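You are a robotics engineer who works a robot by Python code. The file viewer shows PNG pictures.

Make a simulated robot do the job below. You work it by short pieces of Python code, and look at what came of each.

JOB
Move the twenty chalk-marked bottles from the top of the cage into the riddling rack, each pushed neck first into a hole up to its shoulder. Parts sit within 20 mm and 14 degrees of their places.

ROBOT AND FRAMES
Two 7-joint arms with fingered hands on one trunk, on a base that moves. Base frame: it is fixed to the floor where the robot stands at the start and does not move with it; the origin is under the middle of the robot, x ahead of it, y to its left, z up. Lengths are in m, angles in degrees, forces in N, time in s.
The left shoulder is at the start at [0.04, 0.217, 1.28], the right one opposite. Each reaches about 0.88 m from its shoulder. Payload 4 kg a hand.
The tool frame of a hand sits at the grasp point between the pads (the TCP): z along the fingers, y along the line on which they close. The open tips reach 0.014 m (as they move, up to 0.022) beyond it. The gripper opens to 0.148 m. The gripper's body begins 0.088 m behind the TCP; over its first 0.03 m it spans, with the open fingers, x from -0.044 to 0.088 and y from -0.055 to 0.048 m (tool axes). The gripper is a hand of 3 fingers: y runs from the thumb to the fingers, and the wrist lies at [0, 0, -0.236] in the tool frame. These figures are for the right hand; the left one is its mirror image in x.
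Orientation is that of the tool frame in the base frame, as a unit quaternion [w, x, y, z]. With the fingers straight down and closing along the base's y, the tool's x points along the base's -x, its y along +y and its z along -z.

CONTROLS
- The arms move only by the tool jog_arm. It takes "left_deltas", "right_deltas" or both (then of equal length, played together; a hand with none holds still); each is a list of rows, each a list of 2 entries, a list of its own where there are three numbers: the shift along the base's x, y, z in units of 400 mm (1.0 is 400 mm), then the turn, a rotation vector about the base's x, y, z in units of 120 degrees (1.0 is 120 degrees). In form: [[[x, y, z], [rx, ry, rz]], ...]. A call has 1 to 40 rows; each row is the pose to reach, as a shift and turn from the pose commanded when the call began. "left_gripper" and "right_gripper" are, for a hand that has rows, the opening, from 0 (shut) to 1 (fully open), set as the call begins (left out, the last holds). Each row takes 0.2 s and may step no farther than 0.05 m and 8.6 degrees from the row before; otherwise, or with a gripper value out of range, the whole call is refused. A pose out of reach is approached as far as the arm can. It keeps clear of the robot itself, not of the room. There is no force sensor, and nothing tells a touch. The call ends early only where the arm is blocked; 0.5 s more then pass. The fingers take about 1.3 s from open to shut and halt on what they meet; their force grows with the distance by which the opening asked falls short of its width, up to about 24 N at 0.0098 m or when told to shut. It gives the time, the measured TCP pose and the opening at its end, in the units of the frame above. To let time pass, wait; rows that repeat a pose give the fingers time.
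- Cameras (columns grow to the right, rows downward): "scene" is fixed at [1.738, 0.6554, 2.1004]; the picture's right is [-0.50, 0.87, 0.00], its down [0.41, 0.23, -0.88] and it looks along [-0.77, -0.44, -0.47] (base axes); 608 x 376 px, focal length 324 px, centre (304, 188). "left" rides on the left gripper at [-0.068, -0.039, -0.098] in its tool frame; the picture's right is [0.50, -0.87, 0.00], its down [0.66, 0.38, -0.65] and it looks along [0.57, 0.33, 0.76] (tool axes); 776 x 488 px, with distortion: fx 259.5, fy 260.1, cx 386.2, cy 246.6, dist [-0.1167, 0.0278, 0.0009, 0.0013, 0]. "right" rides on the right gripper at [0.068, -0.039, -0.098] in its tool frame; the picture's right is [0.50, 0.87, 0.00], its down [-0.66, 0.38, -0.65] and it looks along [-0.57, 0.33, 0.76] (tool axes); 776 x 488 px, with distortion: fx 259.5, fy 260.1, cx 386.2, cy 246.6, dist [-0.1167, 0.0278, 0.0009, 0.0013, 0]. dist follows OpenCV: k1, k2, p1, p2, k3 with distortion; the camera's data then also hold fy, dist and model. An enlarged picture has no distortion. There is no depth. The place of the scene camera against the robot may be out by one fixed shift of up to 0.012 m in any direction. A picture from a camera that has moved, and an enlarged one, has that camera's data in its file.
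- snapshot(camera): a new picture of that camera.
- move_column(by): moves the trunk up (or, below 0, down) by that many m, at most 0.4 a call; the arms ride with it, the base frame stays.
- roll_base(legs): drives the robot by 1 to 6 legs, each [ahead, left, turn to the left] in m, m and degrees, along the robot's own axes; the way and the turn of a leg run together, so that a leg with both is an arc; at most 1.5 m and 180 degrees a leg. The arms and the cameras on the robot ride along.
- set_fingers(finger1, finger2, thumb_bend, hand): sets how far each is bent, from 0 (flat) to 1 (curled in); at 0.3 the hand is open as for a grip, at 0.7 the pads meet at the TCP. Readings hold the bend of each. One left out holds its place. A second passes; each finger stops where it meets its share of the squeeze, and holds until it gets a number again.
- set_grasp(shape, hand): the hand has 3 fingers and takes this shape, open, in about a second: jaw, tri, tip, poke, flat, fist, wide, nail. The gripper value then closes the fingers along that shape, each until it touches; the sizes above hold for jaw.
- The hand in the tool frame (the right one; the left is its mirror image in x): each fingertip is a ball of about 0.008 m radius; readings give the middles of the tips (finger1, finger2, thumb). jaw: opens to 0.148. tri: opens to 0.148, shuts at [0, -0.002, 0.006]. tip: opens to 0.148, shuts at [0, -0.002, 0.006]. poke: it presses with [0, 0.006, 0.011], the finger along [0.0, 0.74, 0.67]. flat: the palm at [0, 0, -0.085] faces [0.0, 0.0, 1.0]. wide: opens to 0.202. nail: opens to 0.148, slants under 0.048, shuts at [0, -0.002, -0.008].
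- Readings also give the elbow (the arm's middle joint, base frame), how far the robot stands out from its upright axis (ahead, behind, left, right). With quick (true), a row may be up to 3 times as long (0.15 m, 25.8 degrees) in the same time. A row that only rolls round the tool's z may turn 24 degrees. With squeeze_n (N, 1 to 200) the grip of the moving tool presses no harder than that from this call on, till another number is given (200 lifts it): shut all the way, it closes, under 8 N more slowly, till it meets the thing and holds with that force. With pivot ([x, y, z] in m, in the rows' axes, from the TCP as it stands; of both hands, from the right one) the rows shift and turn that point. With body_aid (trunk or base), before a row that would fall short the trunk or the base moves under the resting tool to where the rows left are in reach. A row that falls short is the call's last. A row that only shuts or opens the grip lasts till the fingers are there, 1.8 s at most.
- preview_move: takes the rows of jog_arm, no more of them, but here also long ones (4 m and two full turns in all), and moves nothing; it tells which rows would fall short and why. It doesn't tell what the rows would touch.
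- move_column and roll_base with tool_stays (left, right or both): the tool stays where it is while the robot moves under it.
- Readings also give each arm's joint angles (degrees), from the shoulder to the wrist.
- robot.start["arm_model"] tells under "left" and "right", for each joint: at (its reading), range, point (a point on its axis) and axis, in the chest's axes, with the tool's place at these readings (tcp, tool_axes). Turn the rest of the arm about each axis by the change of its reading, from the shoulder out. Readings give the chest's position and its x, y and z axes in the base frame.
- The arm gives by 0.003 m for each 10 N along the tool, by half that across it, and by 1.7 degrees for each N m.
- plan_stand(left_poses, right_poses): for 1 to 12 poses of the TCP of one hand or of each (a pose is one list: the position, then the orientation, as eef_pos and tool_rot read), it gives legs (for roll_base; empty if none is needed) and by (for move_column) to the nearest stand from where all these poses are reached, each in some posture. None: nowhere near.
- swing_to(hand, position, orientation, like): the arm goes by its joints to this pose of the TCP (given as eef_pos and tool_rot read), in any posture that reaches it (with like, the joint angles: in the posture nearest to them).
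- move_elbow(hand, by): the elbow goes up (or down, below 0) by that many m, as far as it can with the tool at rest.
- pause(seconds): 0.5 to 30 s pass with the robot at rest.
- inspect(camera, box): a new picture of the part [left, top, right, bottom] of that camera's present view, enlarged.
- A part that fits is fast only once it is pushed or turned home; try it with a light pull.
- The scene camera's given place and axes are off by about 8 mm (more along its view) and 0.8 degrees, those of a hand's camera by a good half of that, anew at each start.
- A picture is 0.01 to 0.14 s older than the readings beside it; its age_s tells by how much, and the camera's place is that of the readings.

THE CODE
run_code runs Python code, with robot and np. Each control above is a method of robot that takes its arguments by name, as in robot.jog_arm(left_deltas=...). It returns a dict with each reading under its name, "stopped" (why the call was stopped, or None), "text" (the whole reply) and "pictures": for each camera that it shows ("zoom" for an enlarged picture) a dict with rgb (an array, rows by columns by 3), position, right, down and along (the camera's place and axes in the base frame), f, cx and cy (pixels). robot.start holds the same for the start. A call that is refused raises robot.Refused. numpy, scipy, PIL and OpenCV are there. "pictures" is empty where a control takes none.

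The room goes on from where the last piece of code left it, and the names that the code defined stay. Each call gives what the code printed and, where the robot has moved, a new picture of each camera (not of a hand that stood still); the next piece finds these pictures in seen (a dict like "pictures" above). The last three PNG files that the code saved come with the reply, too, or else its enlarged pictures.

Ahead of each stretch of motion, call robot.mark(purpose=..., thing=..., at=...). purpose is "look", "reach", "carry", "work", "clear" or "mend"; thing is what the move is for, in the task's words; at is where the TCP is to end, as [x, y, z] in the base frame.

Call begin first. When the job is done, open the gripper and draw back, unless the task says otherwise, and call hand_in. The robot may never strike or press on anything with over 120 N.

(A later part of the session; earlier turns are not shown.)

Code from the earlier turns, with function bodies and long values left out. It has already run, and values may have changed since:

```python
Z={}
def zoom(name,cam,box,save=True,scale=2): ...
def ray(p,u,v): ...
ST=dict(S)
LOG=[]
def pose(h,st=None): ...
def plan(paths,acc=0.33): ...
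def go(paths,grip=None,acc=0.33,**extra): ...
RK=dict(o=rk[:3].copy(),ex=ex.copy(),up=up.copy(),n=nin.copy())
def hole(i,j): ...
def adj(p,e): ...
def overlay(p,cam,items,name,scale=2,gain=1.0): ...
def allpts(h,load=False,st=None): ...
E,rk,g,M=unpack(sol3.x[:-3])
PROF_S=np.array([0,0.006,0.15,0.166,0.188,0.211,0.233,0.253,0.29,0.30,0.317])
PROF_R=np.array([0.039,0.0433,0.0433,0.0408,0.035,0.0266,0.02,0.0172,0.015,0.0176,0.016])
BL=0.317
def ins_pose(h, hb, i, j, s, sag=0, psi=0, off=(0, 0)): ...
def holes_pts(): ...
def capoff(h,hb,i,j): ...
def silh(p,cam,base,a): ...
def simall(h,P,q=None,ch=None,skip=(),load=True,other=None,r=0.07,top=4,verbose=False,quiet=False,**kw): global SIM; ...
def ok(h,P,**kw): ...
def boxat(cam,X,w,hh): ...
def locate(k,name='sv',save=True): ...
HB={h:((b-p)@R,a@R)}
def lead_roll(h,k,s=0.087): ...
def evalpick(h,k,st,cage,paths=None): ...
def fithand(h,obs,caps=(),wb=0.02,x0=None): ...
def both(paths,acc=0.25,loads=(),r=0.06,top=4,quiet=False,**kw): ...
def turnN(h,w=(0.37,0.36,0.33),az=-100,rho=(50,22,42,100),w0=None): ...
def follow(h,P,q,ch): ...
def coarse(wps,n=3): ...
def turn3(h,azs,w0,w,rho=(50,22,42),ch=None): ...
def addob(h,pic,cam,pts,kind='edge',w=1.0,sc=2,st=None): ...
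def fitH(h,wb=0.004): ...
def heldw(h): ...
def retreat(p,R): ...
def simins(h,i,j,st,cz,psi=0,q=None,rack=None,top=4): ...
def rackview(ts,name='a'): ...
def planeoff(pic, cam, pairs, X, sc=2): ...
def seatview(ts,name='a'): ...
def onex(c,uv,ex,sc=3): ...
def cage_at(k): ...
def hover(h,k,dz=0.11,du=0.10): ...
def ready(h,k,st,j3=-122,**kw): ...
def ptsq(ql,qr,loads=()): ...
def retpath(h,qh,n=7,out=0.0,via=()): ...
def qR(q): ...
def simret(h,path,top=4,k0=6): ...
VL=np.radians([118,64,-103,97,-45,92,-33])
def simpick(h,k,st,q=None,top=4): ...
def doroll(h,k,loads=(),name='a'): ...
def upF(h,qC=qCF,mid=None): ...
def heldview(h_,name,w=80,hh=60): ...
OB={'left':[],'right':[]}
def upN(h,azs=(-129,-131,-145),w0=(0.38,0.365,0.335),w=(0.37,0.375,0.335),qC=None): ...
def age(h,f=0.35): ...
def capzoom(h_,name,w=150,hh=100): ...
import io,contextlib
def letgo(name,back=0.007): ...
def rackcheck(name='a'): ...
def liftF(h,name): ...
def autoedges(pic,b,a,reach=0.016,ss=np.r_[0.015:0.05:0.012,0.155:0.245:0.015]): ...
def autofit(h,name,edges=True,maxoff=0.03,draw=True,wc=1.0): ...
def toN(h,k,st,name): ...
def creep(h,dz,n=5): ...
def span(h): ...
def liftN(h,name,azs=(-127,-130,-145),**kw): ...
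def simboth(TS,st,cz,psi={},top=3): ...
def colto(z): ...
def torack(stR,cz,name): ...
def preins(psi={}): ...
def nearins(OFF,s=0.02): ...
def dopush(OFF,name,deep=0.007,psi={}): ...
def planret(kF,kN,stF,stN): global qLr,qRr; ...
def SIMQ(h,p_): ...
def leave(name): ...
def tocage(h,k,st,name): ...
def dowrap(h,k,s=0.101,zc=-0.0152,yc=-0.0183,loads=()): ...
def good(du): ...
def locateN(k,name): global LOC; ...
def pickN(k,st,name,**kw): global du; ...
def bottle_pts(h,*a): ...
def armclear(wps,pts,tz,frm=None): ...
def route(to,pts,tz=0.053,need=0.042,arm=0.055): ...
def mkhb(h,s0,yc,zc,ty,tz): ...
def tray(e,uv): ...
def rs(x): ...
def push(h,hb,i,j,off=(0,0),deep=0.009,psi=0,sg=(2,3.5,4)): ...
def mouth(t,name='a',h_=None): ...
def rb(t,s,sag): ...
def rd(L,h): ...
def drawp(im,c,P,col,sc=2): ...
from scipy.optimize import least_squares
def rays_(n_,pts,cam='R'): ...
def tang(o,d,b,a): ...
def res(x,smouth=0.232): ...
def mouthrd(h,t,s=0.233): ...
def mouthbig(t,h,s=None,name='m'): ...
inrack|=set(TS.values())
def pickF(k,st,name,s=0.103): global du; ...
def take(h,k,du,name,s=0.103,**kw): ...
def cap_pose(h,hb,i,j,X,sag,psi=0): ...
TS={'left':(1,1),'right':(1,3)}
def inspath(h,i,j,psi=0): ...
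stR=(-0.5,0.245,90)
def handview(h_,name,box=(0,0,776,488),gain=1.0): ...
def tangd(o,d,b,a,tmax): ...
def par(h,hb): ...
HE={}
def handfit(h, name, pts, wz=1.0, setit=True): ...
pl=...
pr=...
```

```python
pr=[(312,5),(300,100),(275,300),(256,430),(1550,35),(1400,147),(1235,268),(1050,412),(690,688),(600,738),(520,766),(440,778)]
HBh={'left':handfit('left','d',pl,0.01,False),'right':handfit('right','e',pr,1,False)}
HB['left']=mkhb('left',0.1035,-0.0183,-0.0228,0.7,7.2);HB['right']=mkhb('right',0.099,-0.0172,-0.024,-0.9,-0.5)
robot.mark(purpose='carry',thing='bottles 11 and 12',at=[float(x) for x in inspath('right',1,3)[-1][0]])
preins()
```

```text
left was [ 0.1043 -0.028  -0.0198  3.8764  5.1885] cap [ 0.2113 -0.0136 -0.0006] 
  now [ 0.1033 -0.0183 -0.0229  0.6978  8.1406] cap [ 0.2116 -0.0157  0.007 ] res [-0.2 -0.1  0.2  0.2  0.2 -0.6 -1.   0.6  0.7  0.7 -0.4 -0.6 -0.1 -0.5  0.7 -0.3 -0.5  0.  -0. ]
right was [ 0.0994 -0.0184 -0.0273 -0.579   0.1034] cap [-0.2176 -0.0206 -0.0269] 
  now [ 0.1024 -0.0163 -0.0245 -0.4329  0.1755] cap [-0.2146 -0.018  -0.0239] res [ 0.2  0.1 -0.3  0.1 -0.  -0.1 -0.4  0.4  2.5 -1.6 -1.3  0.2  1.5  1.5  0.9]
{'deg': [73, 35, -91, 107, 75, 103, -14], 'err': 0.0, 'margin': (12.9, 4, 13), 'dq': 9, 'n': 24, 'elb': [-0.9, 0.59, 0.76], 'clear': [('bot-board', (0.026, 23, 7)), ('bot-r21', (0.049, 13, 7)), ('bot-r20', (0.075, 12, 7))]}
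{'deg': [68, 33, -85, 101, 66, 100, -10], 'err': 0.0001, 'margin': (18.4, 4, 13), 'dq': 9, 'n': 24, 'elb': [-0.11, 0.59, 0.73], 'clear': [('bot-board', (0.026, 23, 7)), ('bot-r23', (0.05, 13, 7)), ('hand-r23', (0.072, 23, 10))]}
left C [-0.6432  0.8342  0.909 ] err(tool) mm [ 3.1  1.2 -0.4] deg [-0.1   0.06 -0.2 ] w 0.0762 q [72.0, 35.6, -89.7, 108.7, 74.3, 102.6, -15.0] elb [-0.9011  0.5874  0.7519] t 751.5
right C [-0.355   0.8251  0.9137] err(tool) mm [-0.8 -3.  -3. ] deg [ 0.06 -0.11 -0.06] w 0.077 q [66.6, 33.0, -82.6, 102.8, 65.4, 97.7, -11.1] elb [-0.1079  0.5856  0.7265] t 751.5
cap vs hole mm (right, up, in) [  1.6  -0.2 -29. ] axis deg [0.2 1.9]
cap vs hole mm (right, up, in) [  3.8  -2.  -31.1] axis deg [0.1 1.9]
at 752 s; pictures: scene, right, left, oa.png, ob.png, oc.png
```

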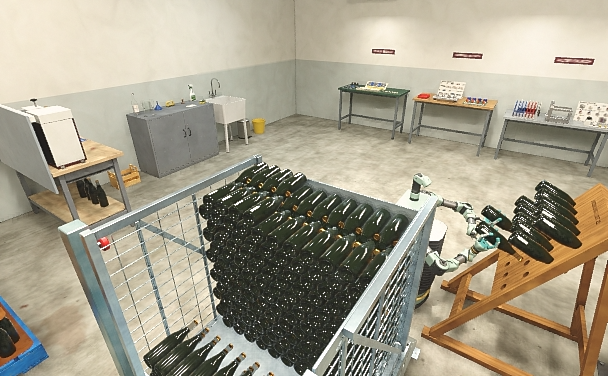

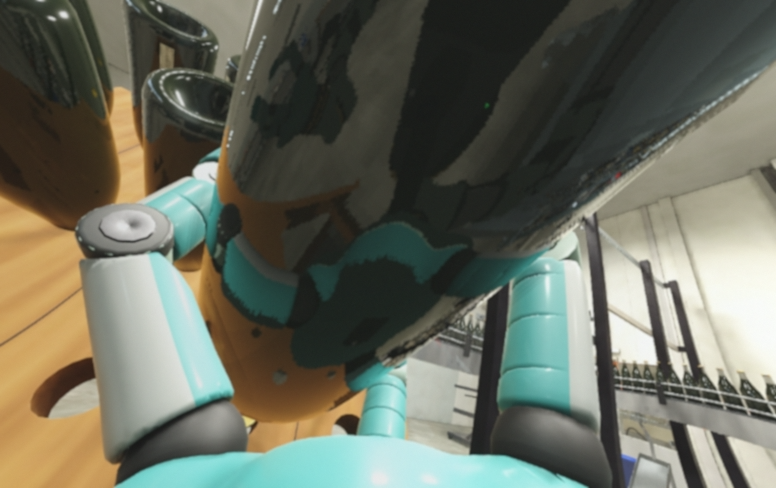

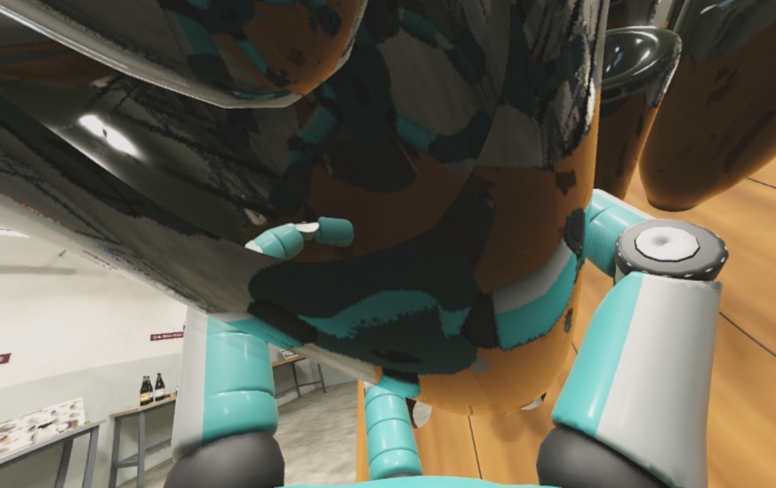

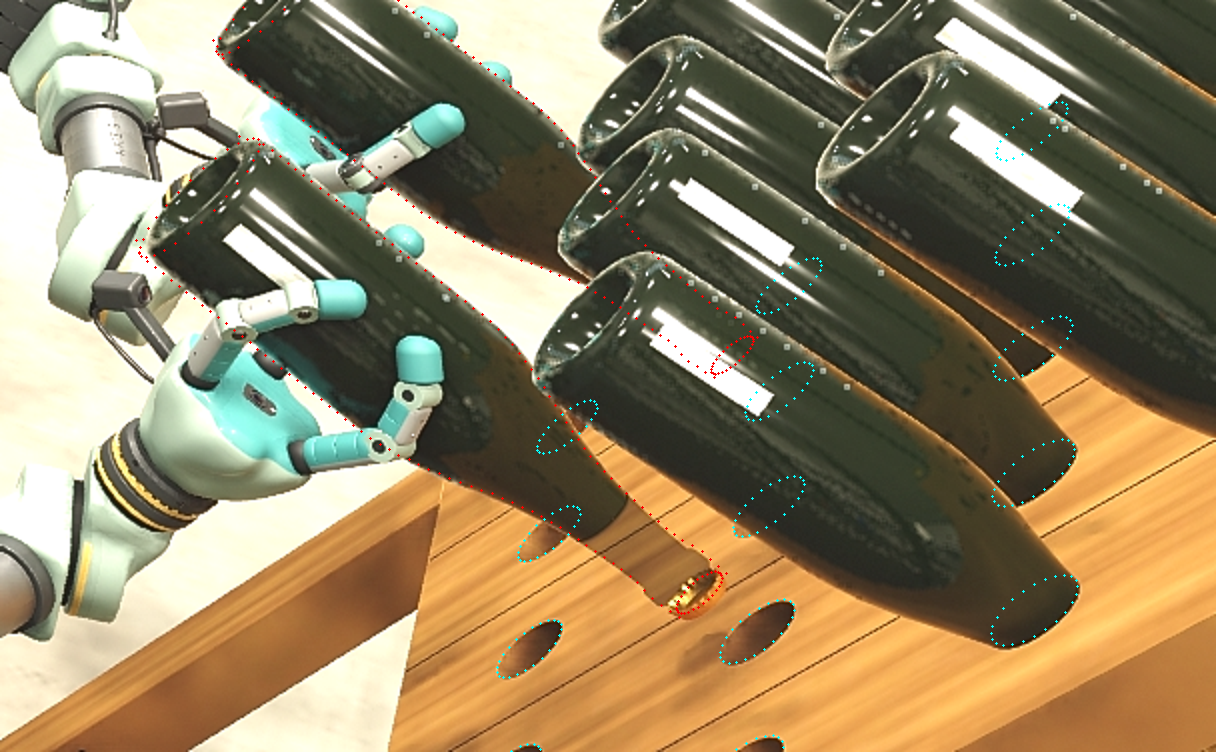

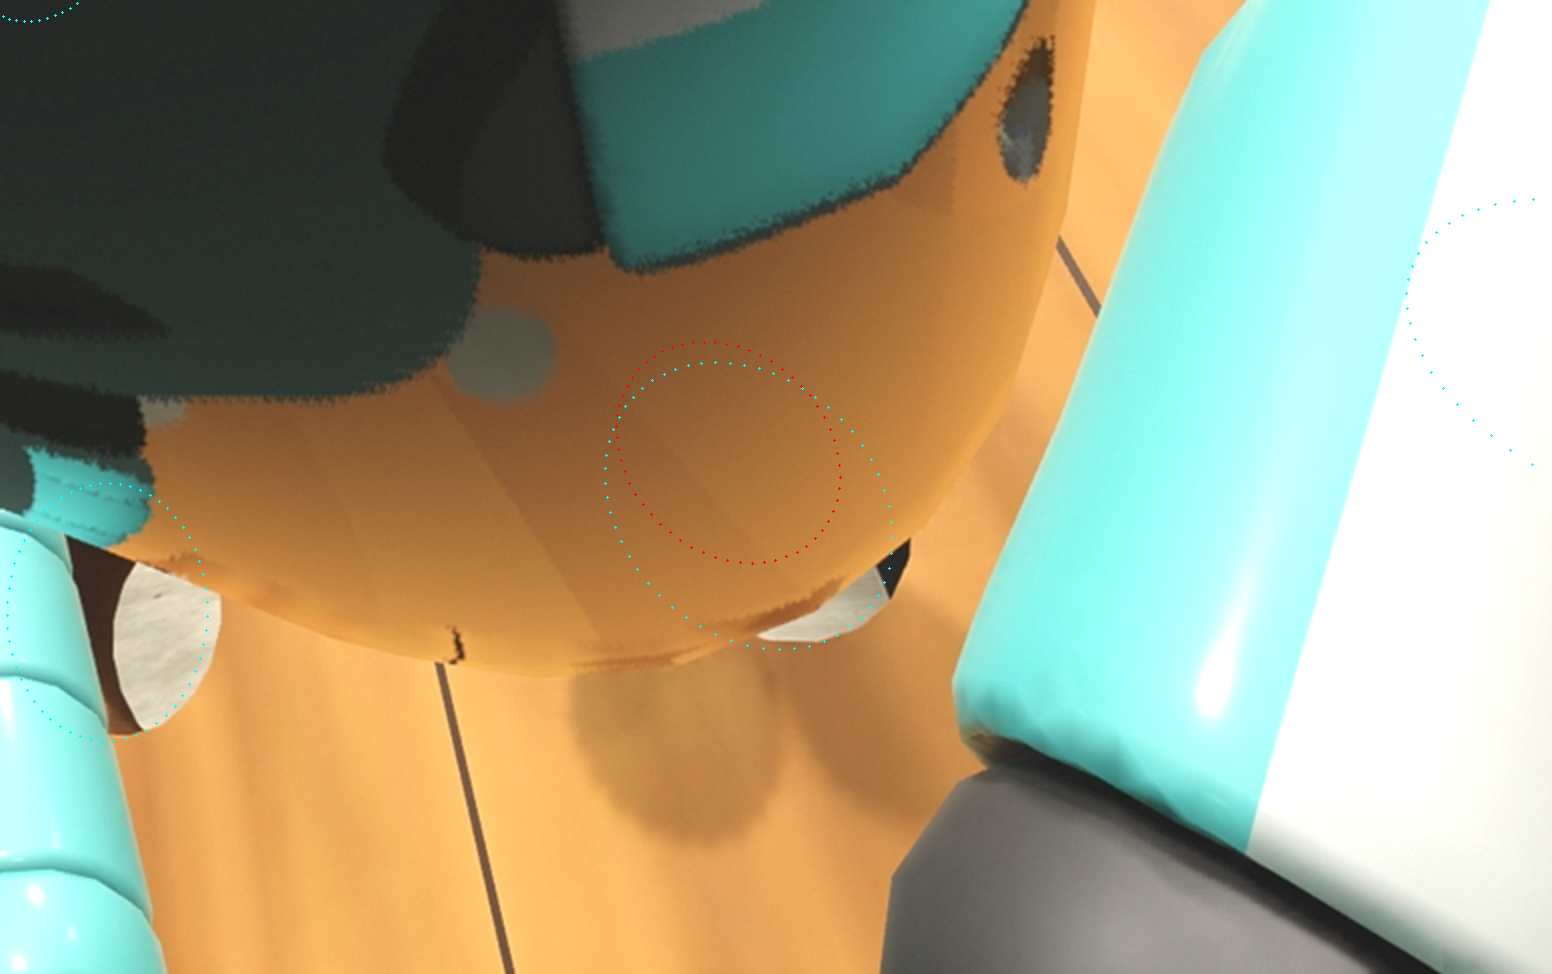

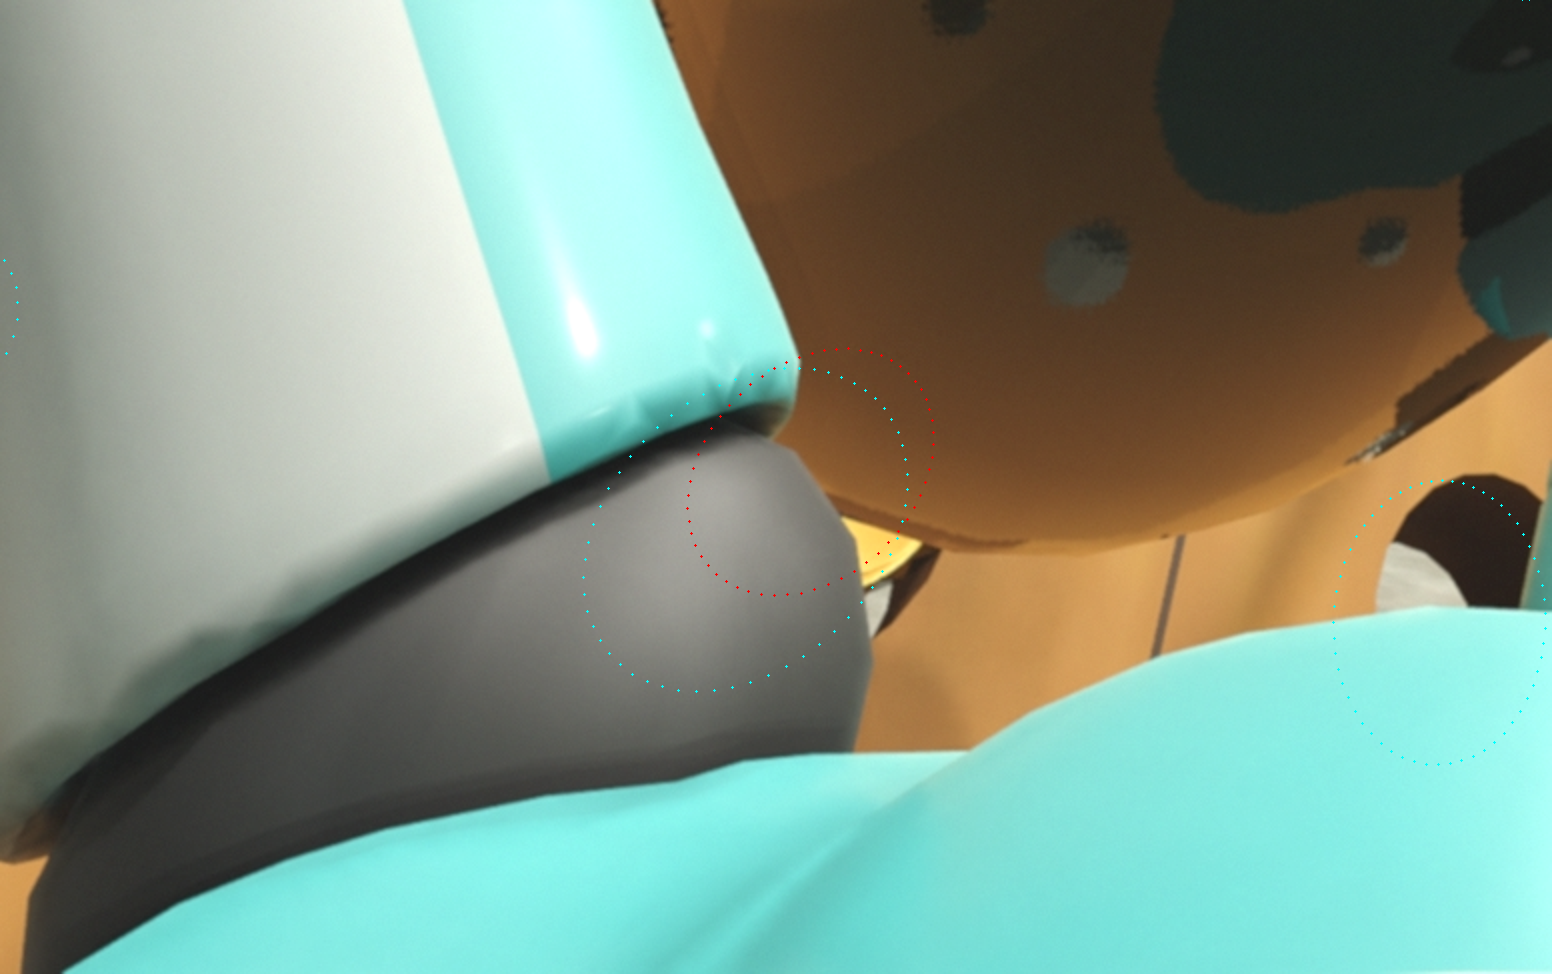

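```python
print(planeoff(Z['b'],'L',[((207,612),(221,606)),((112,741),(122,735))],hole(1,0)),planeoff(Z['b'],'L',[((891,545),(909,540)),((790,649),(800,641))],hole(1,1)))
print(planeoff(Z['c'],'R',[((1335,610),(1377,603)),((1445,481),(1485,474))],hole(1,4)))
handview('left','d',(150,130,700,476),1.3);handview('right','e',(120,130,670,476),1.3)
with contextlib.redirect_stdout(io.StringIO()): zoom('a','scene',boxat('scene',hole(1,3)-0.06*RK['n'],50,34),save=False)
overlay(Z['a'],'S',[(silh(Z['a'],'S',*heldw(h_)),(255,0,0)) for h_ in TS]+[(holes_pts(),(0,255,255))],'oa',gain=1.3,scale=2)
```

```text
[[3.1 0.6]
 [2.2 0.7]] [[2.9 0.3]
 [1.9 0.9]]
[[8.3 2. ]
 [9.  2.5]]
at 752 s; pictures: od.png, oe.png, oa.png
```

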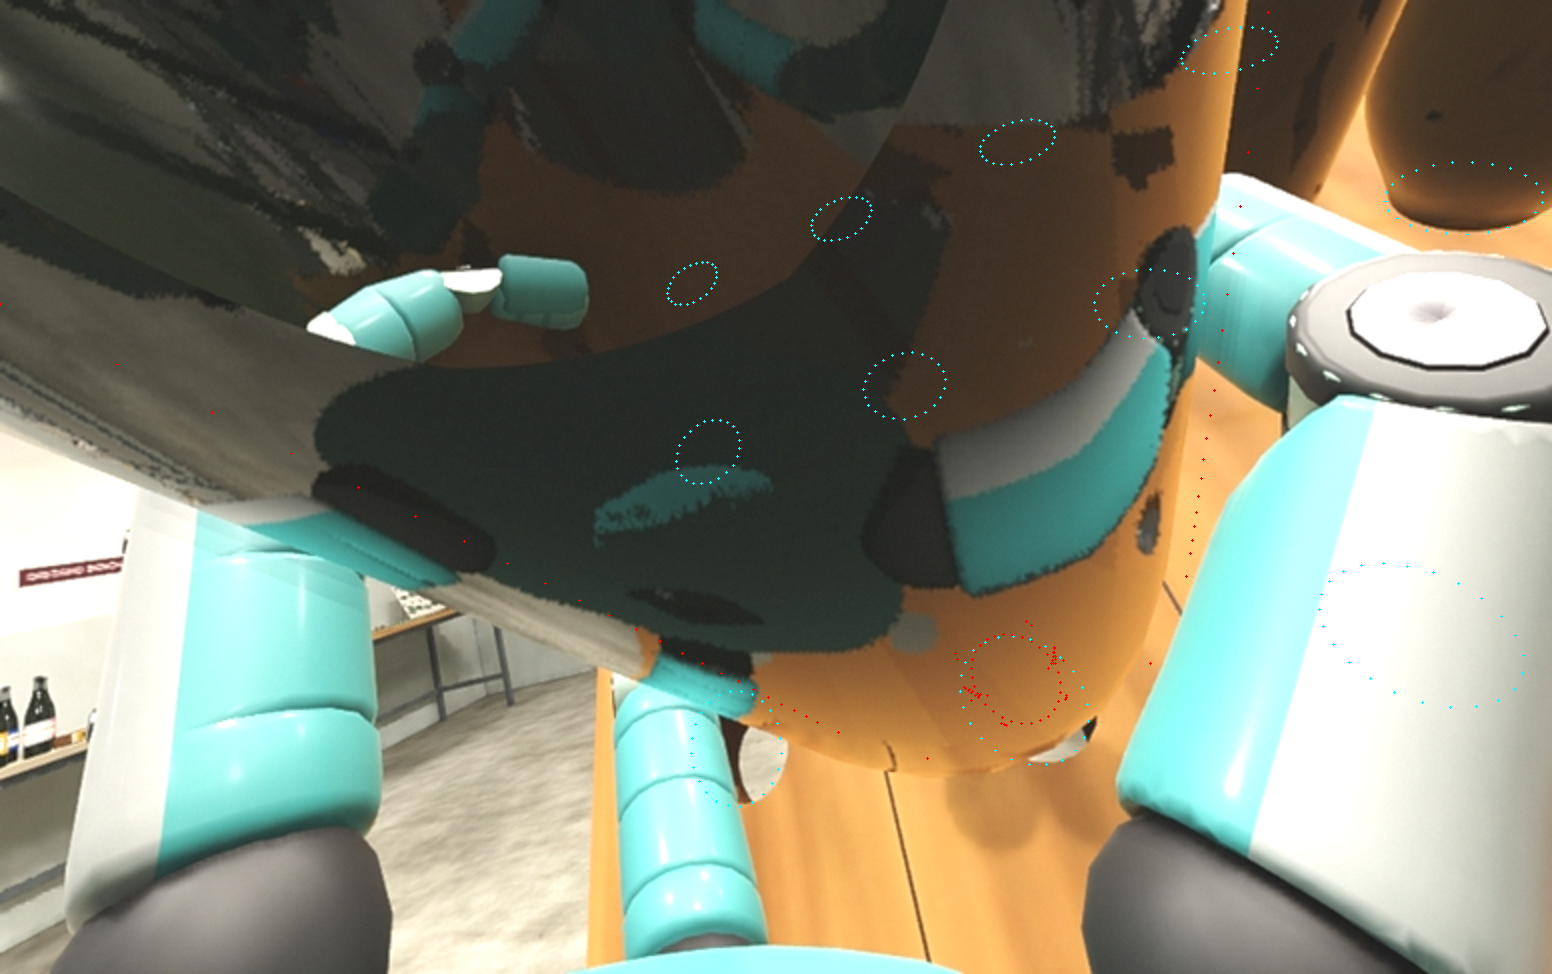

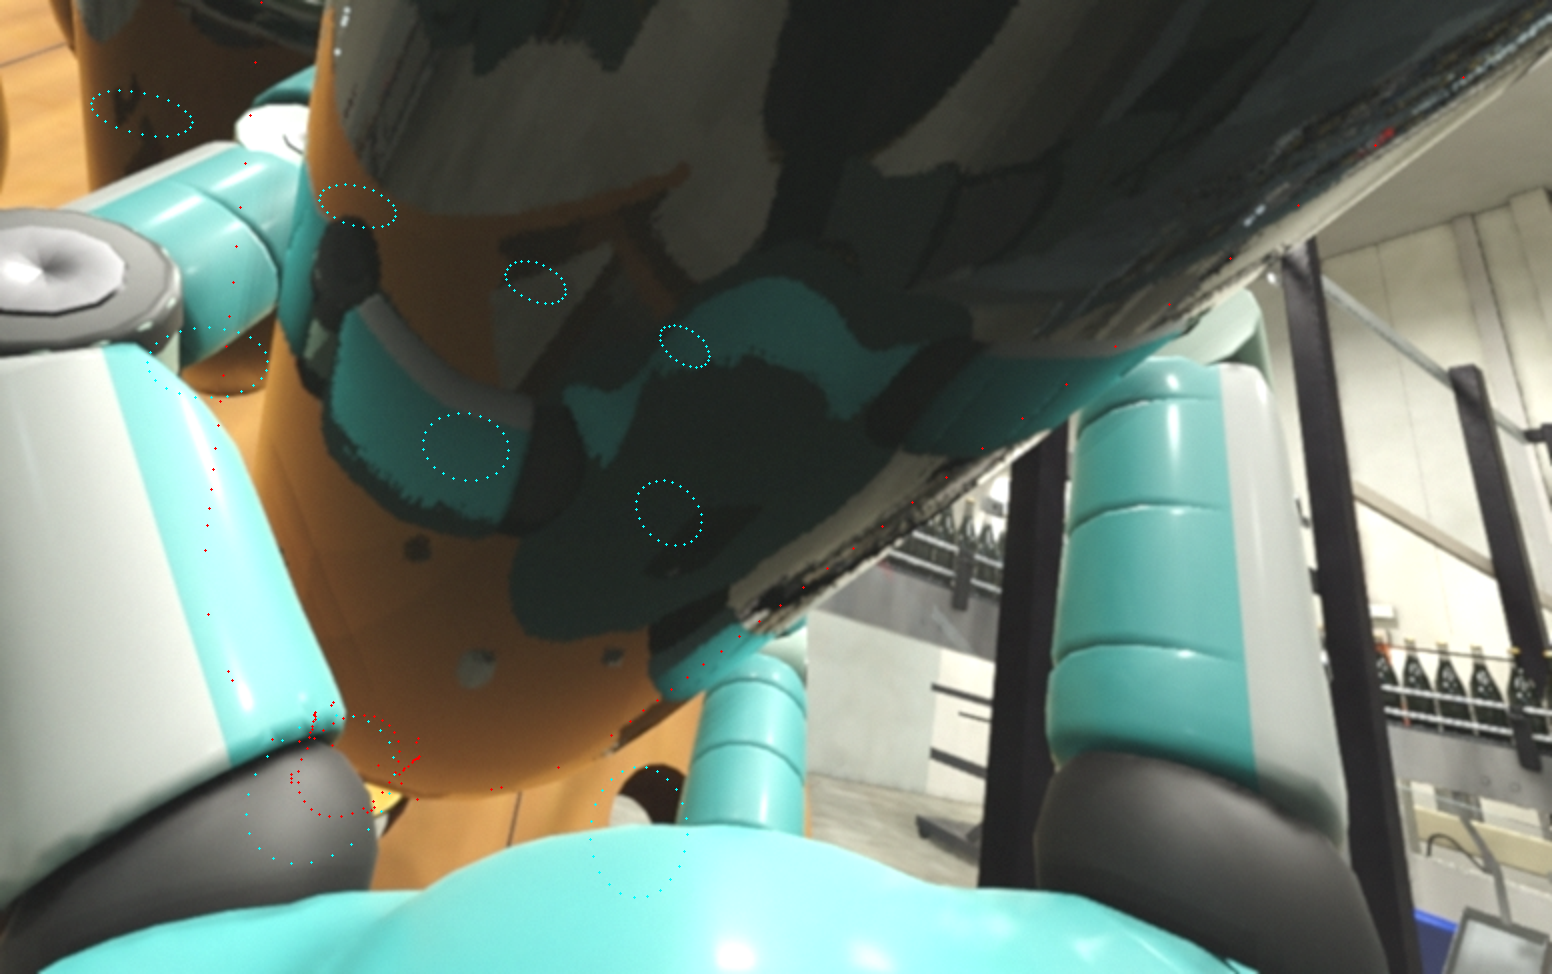

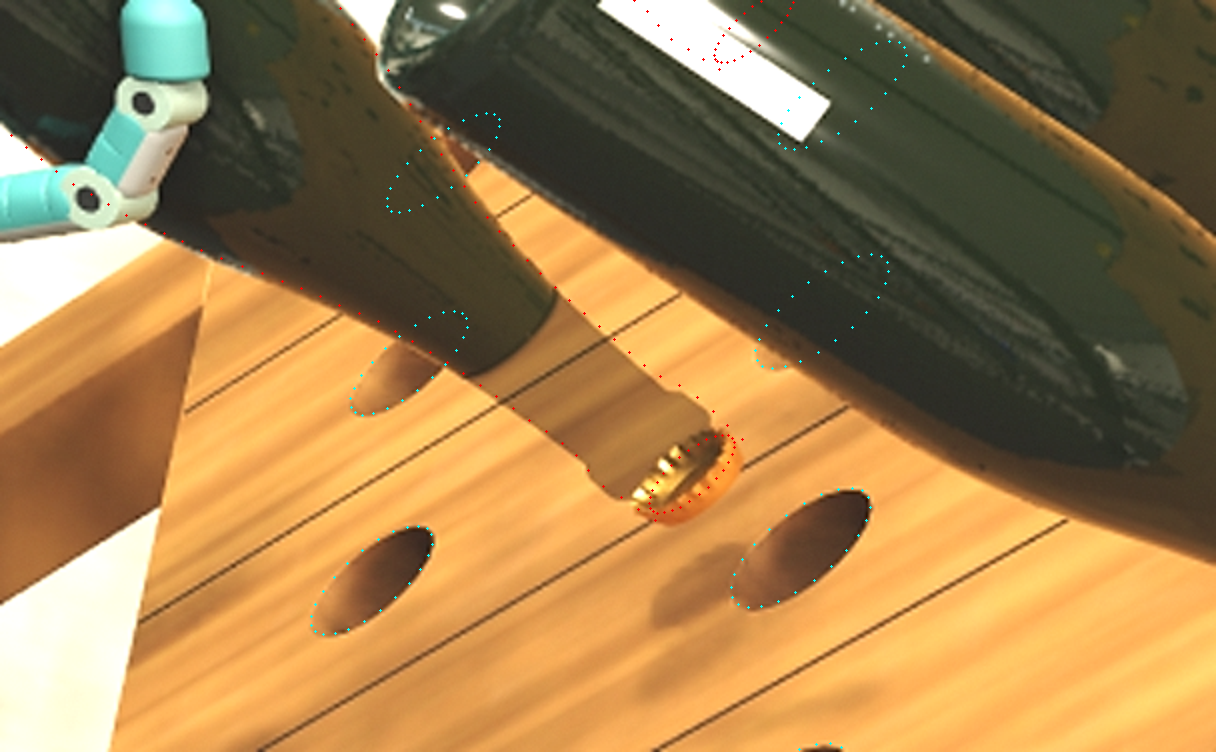

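```python
pl=[(0,418),(140,487),(370,577),(450,607),(600,667),(720,716),(800,746),(900,772),(950,775),(1030,758),(1100,715),(1135,660),(1165,580),(1185,430),(1197,360),(1224,175),(1245,10)]
pr=[(323,10),(310,100),(278,310),(260,440),(1550,62),(1400,165),(1310,238),(1070,417),(900,545),(810,612),(700,692),(600,755),(520,788),(440,799),(390,790)]
for wz in(0.01,1):
    a1=handfit('left','d',pl,wz,False);a2=handfit('right','e',pr,wz,False)
with contextlib.redirect_stdout(io.StringIO()): zoom('a','scene',boxat('scene',heldw('left')[0]+0.12*heldw('left')[1],60,40),save=False)
p,R=pose('left')
overlay(Z['a'],'S',[(silh(Z['a'],'S',*heldw('left')),(255,0,0)),(silh(Z['a'],'S',p+R@a1[0],R@a1[1]),(255,255,0))],'oa',gain=1.3,scale=2)
```

```text
left was [ 0.1035 -0.0183 -0.0228  0.6945  7.1433] cap [ 0.2118 -0.0157  0.0037] 
  now [ 0.104  -0.0145 -0.0252  1.3988  8.0933] cap [ 0.2109 -0.0094  0.0045] res [-1.   0.2  0.2  0.1  0.3  0.8  0.6 -1.  -0.5  0.1  0.8 -0.8  0.4 -0.1  0.2  0.1 -0.2  0.3  0.  -0. ]
right was [ 0.099  -0.0172 -0.024  -0.8999 -0.4999] cap [-0.218  -0.0206 -0.0259] 
  now [ 0.0978 -0.0135 -0.0233 -2.0656 -0.6244] cap [-0.219  -0.0214 -0.0257] res [ 1.6  1.  -0.8 -3.1 -1.5 -2.2 -1.2 -0.2  1.1  1.9  2.7  0.6  0.6  0.1 -2.6 -0.6  0.   0. ]
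left was [ 0.1035 -0.0183 -0.0228  0.6945  7.1433] cap [ 0.2118 -0.0157  0.0037] 
  now [ 0.1043 -0.0145 -0.0252  1.3789  8.0424] cap [ 0.2106 -0.0095  0.0043] res [-0.9  0.3  0.3  0.1  0.3  0.8  0.5 -1.1 -0.6  0.1  0.8 -0.9  0.3 -0.1  0.2  0.2 -0.1  0.4  0.3 -1.3]
right was [ 0.099  -0.0172 -0.024  -0.8999 -0.4999] cap [-0.218  -0.0206 -0.0259] 
  now [ 0.0981 -0.0135 -0.0233 -2.0978 -0.6849] cap [-0.2187 -0.0215 -0.0259] res [ 1.7  1.  -0.9 -3.2 -1.4 -2.1 -1.1 -0.2  1.1  1.9  2.6  0.5  0.6  0.  -2.6 -0.4 -0.   0.3]
at 752 s; pictures: oa.png
```

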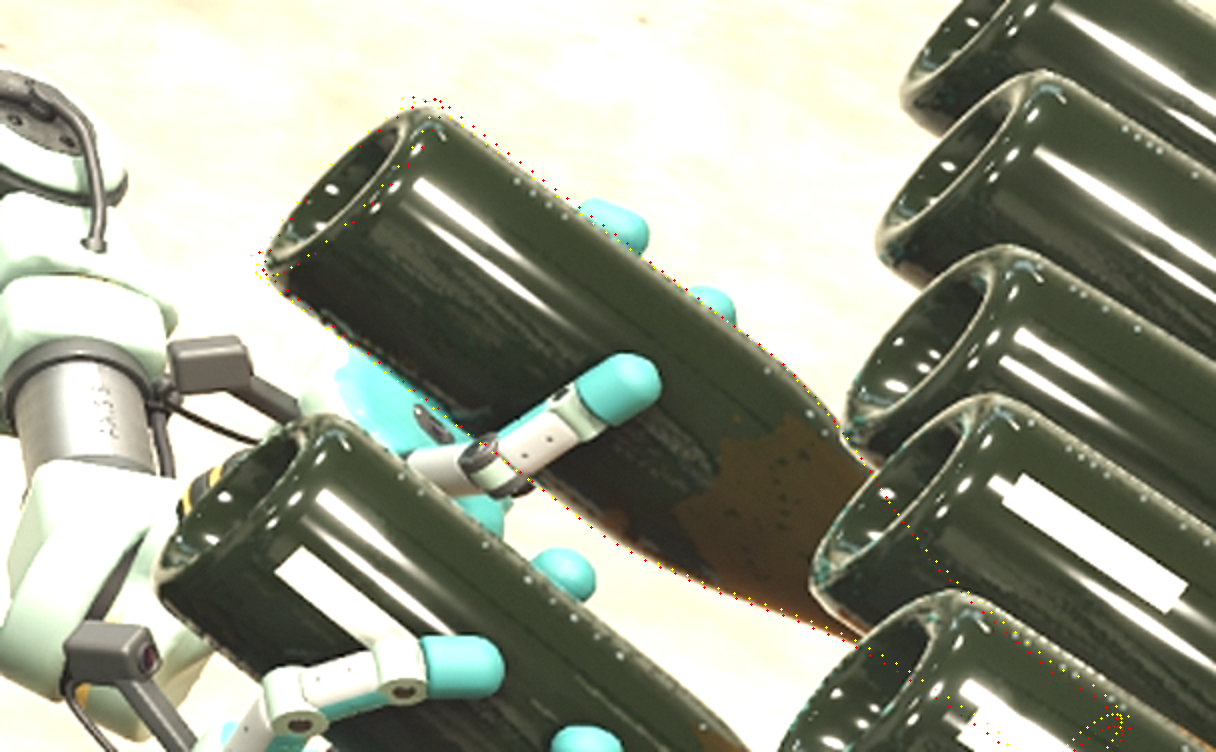

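```python
HB['left']=a1
def hb2(h,s0,yc,zc,ycap,zcap): return mkhb(h,s0,yc,zc,np.degrees(np.arcsin((ycap-yc)/(BL-s0))),np.degrees(np.arcsin((zcap-zc)/(BL-s0))))
HB['right']=hb2('right',0.0985,-0.0145,-0.0238,-0.0200,-0.027)
OFF={'left':(0.0025,0.0008),'right':(0.0062,0.002)}
def push1(OFF,name,psi={},s=0.2395,sag={}):
    paths={}
    for h_ in OFF:
        hb_=HB[h_];t=TS[h_];kw=dict(off=OFF[h_],psi=psi.get(h_,0))
        paths[h_]=[(*ins_pose(h_,hb_,*t,BL+0.014,sag=2,**kw),0.2,0.008),(*ins_pose(h_,hb_,*t,BL-0.025,sag=2,**kw),0.22,0.01),(*ins_pose(h_,hb_,*t,s,sag=sag.get(h_,3.5),**kw),0.3)]
    P=plan(paths,0.15)
    for h_ in P:
        ok(h_,P[h_],load=False,r=0.055,top=3,cage=(),other=allpts('left' if h_=='right' else 'right'));assert SIM['clear'][0][1][0]>0.005
    robot.mark(purpose='work',thing=name+' into the rack',at=[float(x) for x in list(paths.values())[0][-1][0]+0.015*RK['n']])
    r=go(paths,acc=0.15)
    for h_ in OFF: mouthrd(h_,TS[h_])
push1(OFF,'bottles 11 and 12')
mouthbig(TS['right'],'right')
```

```text
{'deg': [73, 25, -95, 77, 73, 102, 7], 'err': 0.0, 'margin': (38.0, 4, 0), 'dq': 4, 'n': 11, 'elb': [-0.84, 0.62, 0.74], 'clear': [('hand-board', (0.06, 10, 5)), ('hand-r21', (0.066, 8, 10)), ('hand-r20', (0.087, 7, 10))]}
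{'deg': [68, 21, -87, 68, 60, 102, 10], 'err': 0.0, 'margin': (43.7, 4, 0), 'dq': 5, 'n': 11, 'elb': [-0.18, 0.61, 0.72], 'clear': [('arm-board', (0.062, 10, 9)), ('hand-board', (0.063, 10, 33)), ('hand-r23', (0.066, 4, 20))]}
left C [-0.6396  0.9277  0.8572] err(tool) mm [ 2.5  3.  -0.9] deg [ 0.04  0.55 -0.24] w 0.0762 q [72.1, 25.9, -94.0, 79.4, 72.5, 101.4, 6.1] elb [-0.8463  0.6111  0.7467] t 754.6
right C [-0.3542  0.9205  0.863 ] err(tool) mm [-1.4 -2.2 -1.5] deg [ 0.06 -0.15  0.03] w 0.077 q [68.0, 22.0, -86.7, 69.4, 59.5, 102.2, 9.3] elb [-0.1697  0.6111  0.7242] t 754.6
step vs mouth mm [ 0.7 -1.1 -7.2] axis [0.06 3.01]
step vs mouth mm [ 6.8  3.1 -5.9] axis [-0.09  3.46]
at 755 s; pictures: scene, right, left, m.png
```

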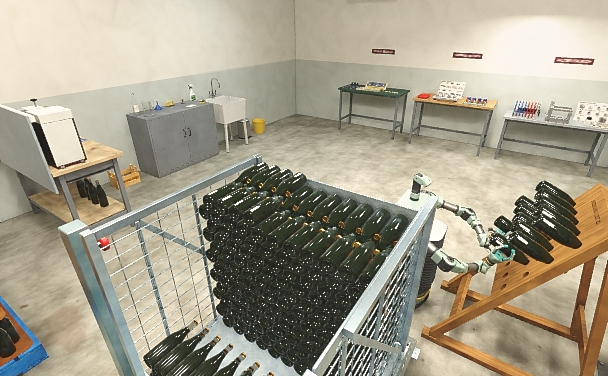

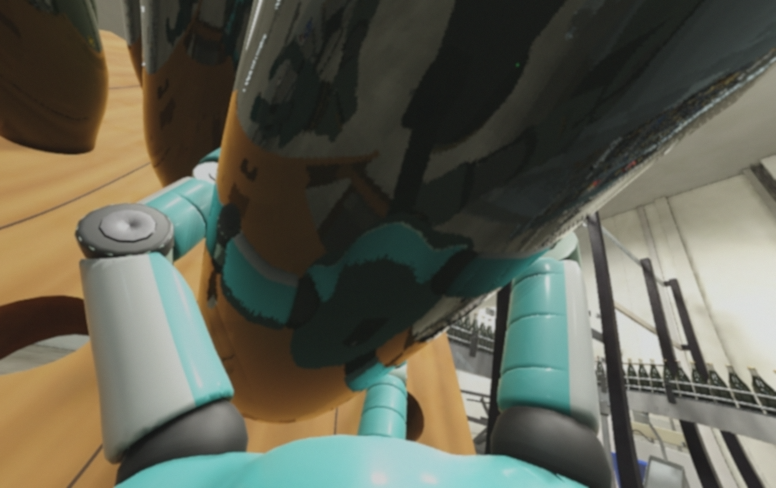

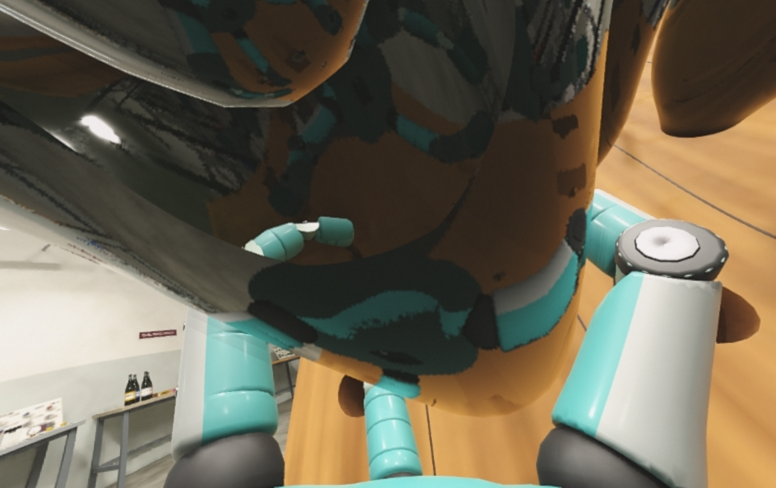

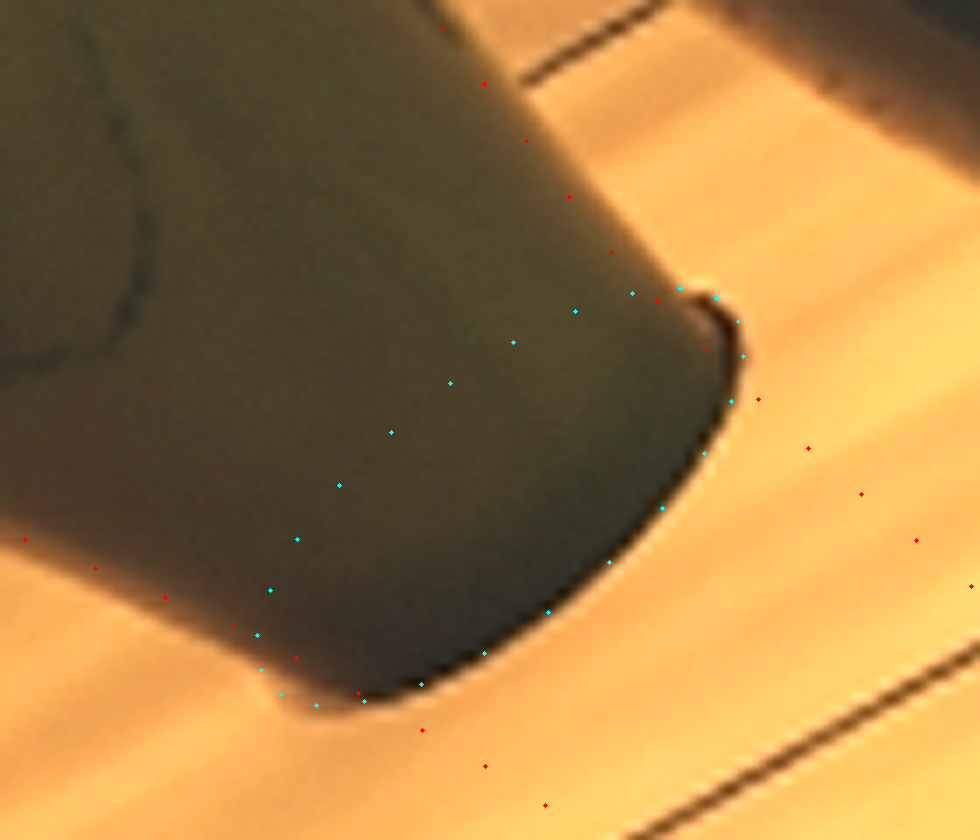

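```python
def push2(D,d=0.021):
    paths={}
    for h_,(dx,dz) in D.items():
        p,R=pose(h_);o=dx*RK['ex']+dz*RK['up'];paths[h_]=([(p+o+0.001*RK['n'],R,0.06,0.001)] if abs(dx)+abs(dz)>0.0008 else [])+[(p+o+d*RK['n'],R,0.1)]
    r=go(paths,acc=0.15)
    with contextlib.redirect_stdout(io.StringIO()): seatview(TS)
    for h_ in D: capoff(h_,HB[h_],*TS[h_])
    print(ST['chest position'],LOG[-2]['chest position'])
push2({'left':(0,-0.002),'right':(0,-0.0003)})
```

```text
left C [-0.638   0.9381  0.8499] err(tool) mm [-5.9  1.1 -0.7] deg [ 0.24  0.28 -1.11] w 0.0759 q [72.1, 23.3, -95.4, 72.8, 72.7, 101.3, 11.3] elb [-0.8297  0.617   0.7436] t 756.4
right C [-0.3557  0.9329  0.8578] err(tool) mm [ 6.1 -3.6  1.1] deg [-0.08 -0.17  0.89] w 0.077 q [68.0, 18.9, -87.5, 61.6, 59.4, 102.7, 14.7] elb [-0.1884  0.6144  0.7216] t 756.4
cap vs hole mm (right, up, in) [ 5.6  3.2 89.2] axis deg [0.9 3.3]
cap vs hole mm (right, up, in) [ 1.8  9.8 91. ] axis deg [-1.   3.4]
[-0.4788, 0.2823, 0.8522] [-0.4799, 0.2885, 0.8526]
at 758 s; pictures: scene, right, left, oa.png
```

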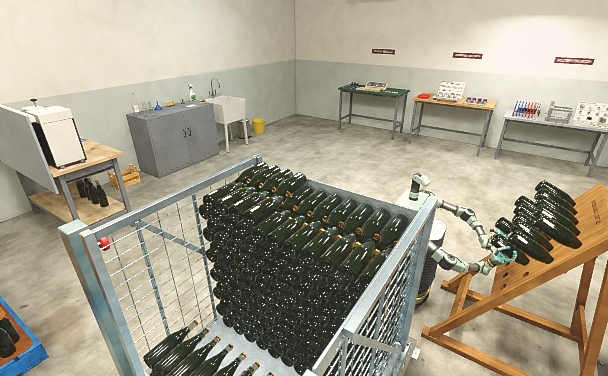

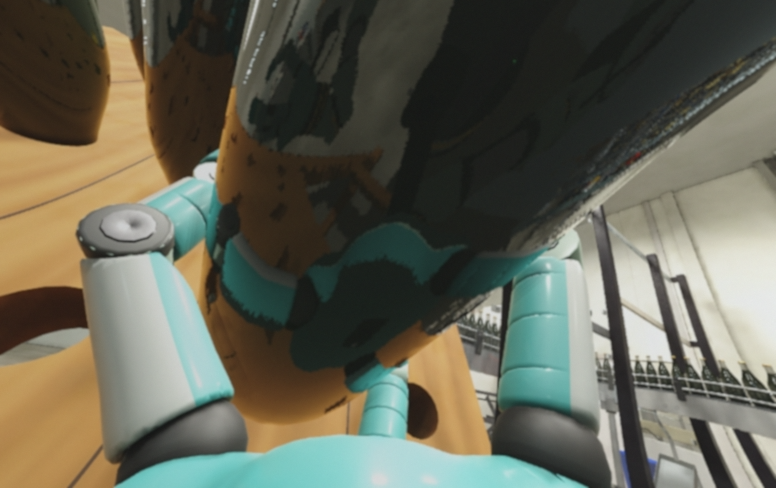

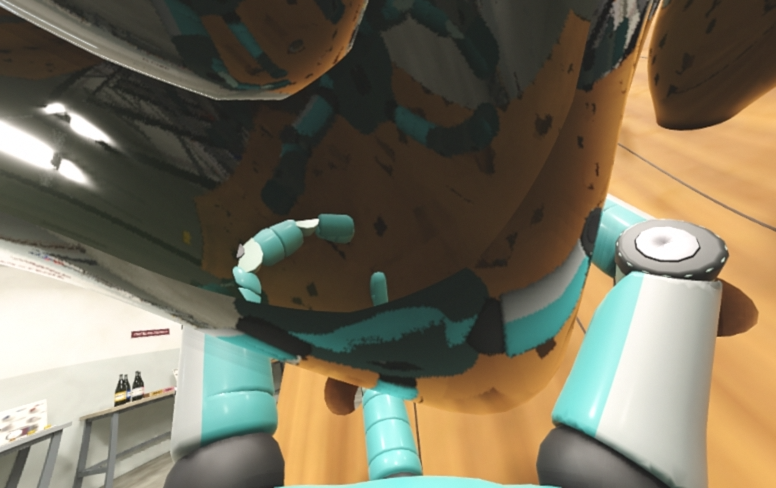

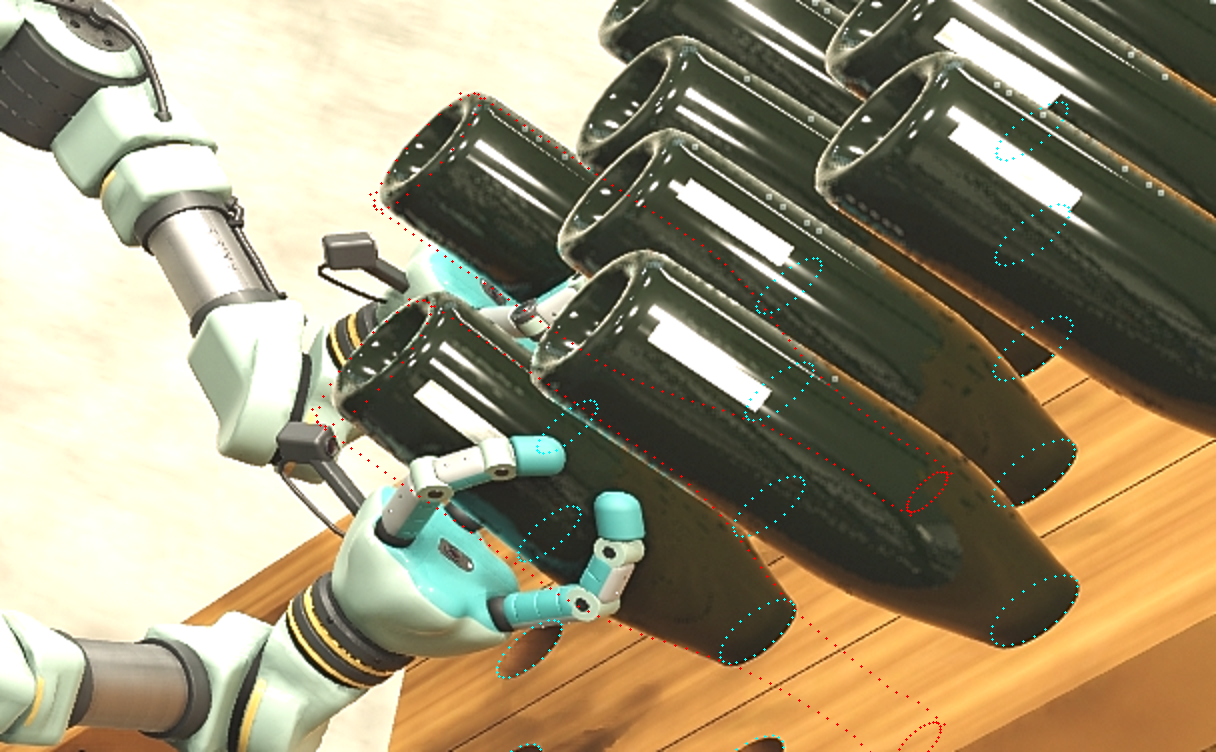

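```python
inrack|=set(TS.values())
stF=(-0.04,-0.18,-37);stN=(-0.045,-0.11,0)
print(planret(('F',3),('N',3),stF,stN))
for st in((-0.042,-0.08,-12),(-0.042,-0.1,-8),(-0.042,-0.14,-5)): simpick('right',('N',3),st,q=ready('right',('N',3),st,j3=-115,dz=0.09))
print(VL,np.degrees(VL))
```

```text
[ 141.   38. -123.   59.  -91.  123.  -77.] [ 152.   25. -115.   99.  -92.  133.  101.]
{'deg': [135, 40, -106, 59, -107, 133, -79], 'err': 0.0, 'margin': (30.9, 6, 26), 'dq': 8, 'n': 27, 'elb': [-0.93, 0.5, 1.06], 'clear': [('hand-r20', (0.068, 26, 20)), ('hand-r11', (0.072, 21, 20)), ('arm-r11', (0.102, 7, 9)), ('hand-r21', (0.116, 23, 20))]}
{'deg': [153, 24, -116, 99, -91, 132, 101], 'err': 0.0001, 'margin': (17.1, 1, 30), 'dq': 4, 'n': 31, 'elb': [-0.15, 0.45, 1.15], 'clear': [('hand-r13', (0.027, 9, 33)), ('arm-r13', (0.03, 8, 9)), ('hand-body', (0.076, 18, 0)), ('hand-r23', (0.11, 14, 33))]}
{'deg': [135, 40, -107, 59, -107, 133, -79], 'err': 0.0001, 'margin': (28.5, 4, 10), 'dq': 11, 'n': 43, 'elb': [-0.93, 0.5, 1.06], 'clear': [('hand-board', (0.046, 0, 0)), ('hand-r20', (0.068, 42, 20)), ('hand-r21', (0.076, 0, 10))]}
{'deg': [153, 24, -116, 99, -91, 132, 101], 'err': 0.0001, 'margin': (17.1, 1, 42), 'dq': 14, 'n': 43, 'elb': [-0.15, 0.45, 1.15], 'clear': [('arm-board', (0.049, 0, 9)), ('hand-board', (0.05, 0, 33)), ('hand-body', (0.076, 30, 0))]}
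{'arm-other': (0.16, 0, 9), 'hand-other': (0.116, 0, 20)}
(-0.04, -0.18, -37) margins [40, 62, 27, 41, 45, 35, 73] end [124, 60, -118, 67, -119, 123, -92] [('gate', 0.032), ('stack', 0.108), ('N3', 0.113), ('body', 0.154)]
(-0.045, -0.11, 0) margins [23, 33, 32, 31, 70, 39, 26] end [121, 12, -101, 102, -90, 97, 146] [('body', 0.073), ('N1', 0.112), ('N2', 0.113), ('gate', 0.121)]
True
(-0.042, -0.08, -12) margins [27, 26, 35, 38, 68, 41, 36] end [119, 4, -98, 96, -91, 99, 136] [('body', 0.056), ('N2', 0.127), ('N1', 0.129), ('gate', 0.145)]
(-0.042, -0.1, -8) margins [24, 27, 32, 36, 73, 44, 32] end [123, 5, -102, 97, -86, 94, 140] [('body', 0.056), ('N2', 0.133), ('N1', 0.135), ('gate', 0.142)]
(-0.042, -0.14, -5) margins [23, 23, 33, 36, 76, 44, 29] end [124, 1, -103, 95, -84, 93, 143] [('body', 0.049), ('N1', 0.127), ('N2', 0.131), ('gate', 0.135)]
[ 2.0595  1.117  -1.7977  1.693  -0.7854  1.6057 -0.576 ] [ 118.   64. -103.   97.  -45.   92.  -33.]
at 758 s; pictures: none, as the robot has not moved
```

```python
leave('bottles 11 and 12')
```

```text
left C [-0.6385  0.9369  0.8483] err(tool) mm [ 0.8  1.9 -0.1] deg [-0.14  0.03 -0.13] w 0.1345 q [71.6, 23.7, -94.7, 73.9, 71.9, 101.8, 9.3] elb [-0.8341  0.6143  0.7404] t 759.7
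right C [-0.3567  0.9309  0.8545] err(tool) mm [-0.6 -4.6 -1.3] deg [-0.3  -0.   -0.05] w 0.1371 q [67.6, 19.4, -86.8, 62.9, 58.6, 102.9, 12.8] elb [-0.188   0.6164  0.7199] t 759.7
left C [-0.8222  0.7775  0.9692] err(tool) mm [-2.6  2.   0.4] deg [-0.25 -0.08 -0.  ] w 0.1311 q [135.6, 40.6, -107.6, 59.8, -106.1, 132.6, -78.7] elb [-0.9285  0.5007  1.0558] t 771.8
right C [-0.3189  0.6059  0.9511] err(tool) mm [-0.1  2.   1.1] deg [-0.18  0.21 -0.13] w 0.1297 q [154.4, 24.3, -117.9, 98.9, -89.4, 130.9, 100.6] elb [-0.152   0.448   1.1561] t 771.8
at 772 s; pictures: scene, right, left, oa.png
```

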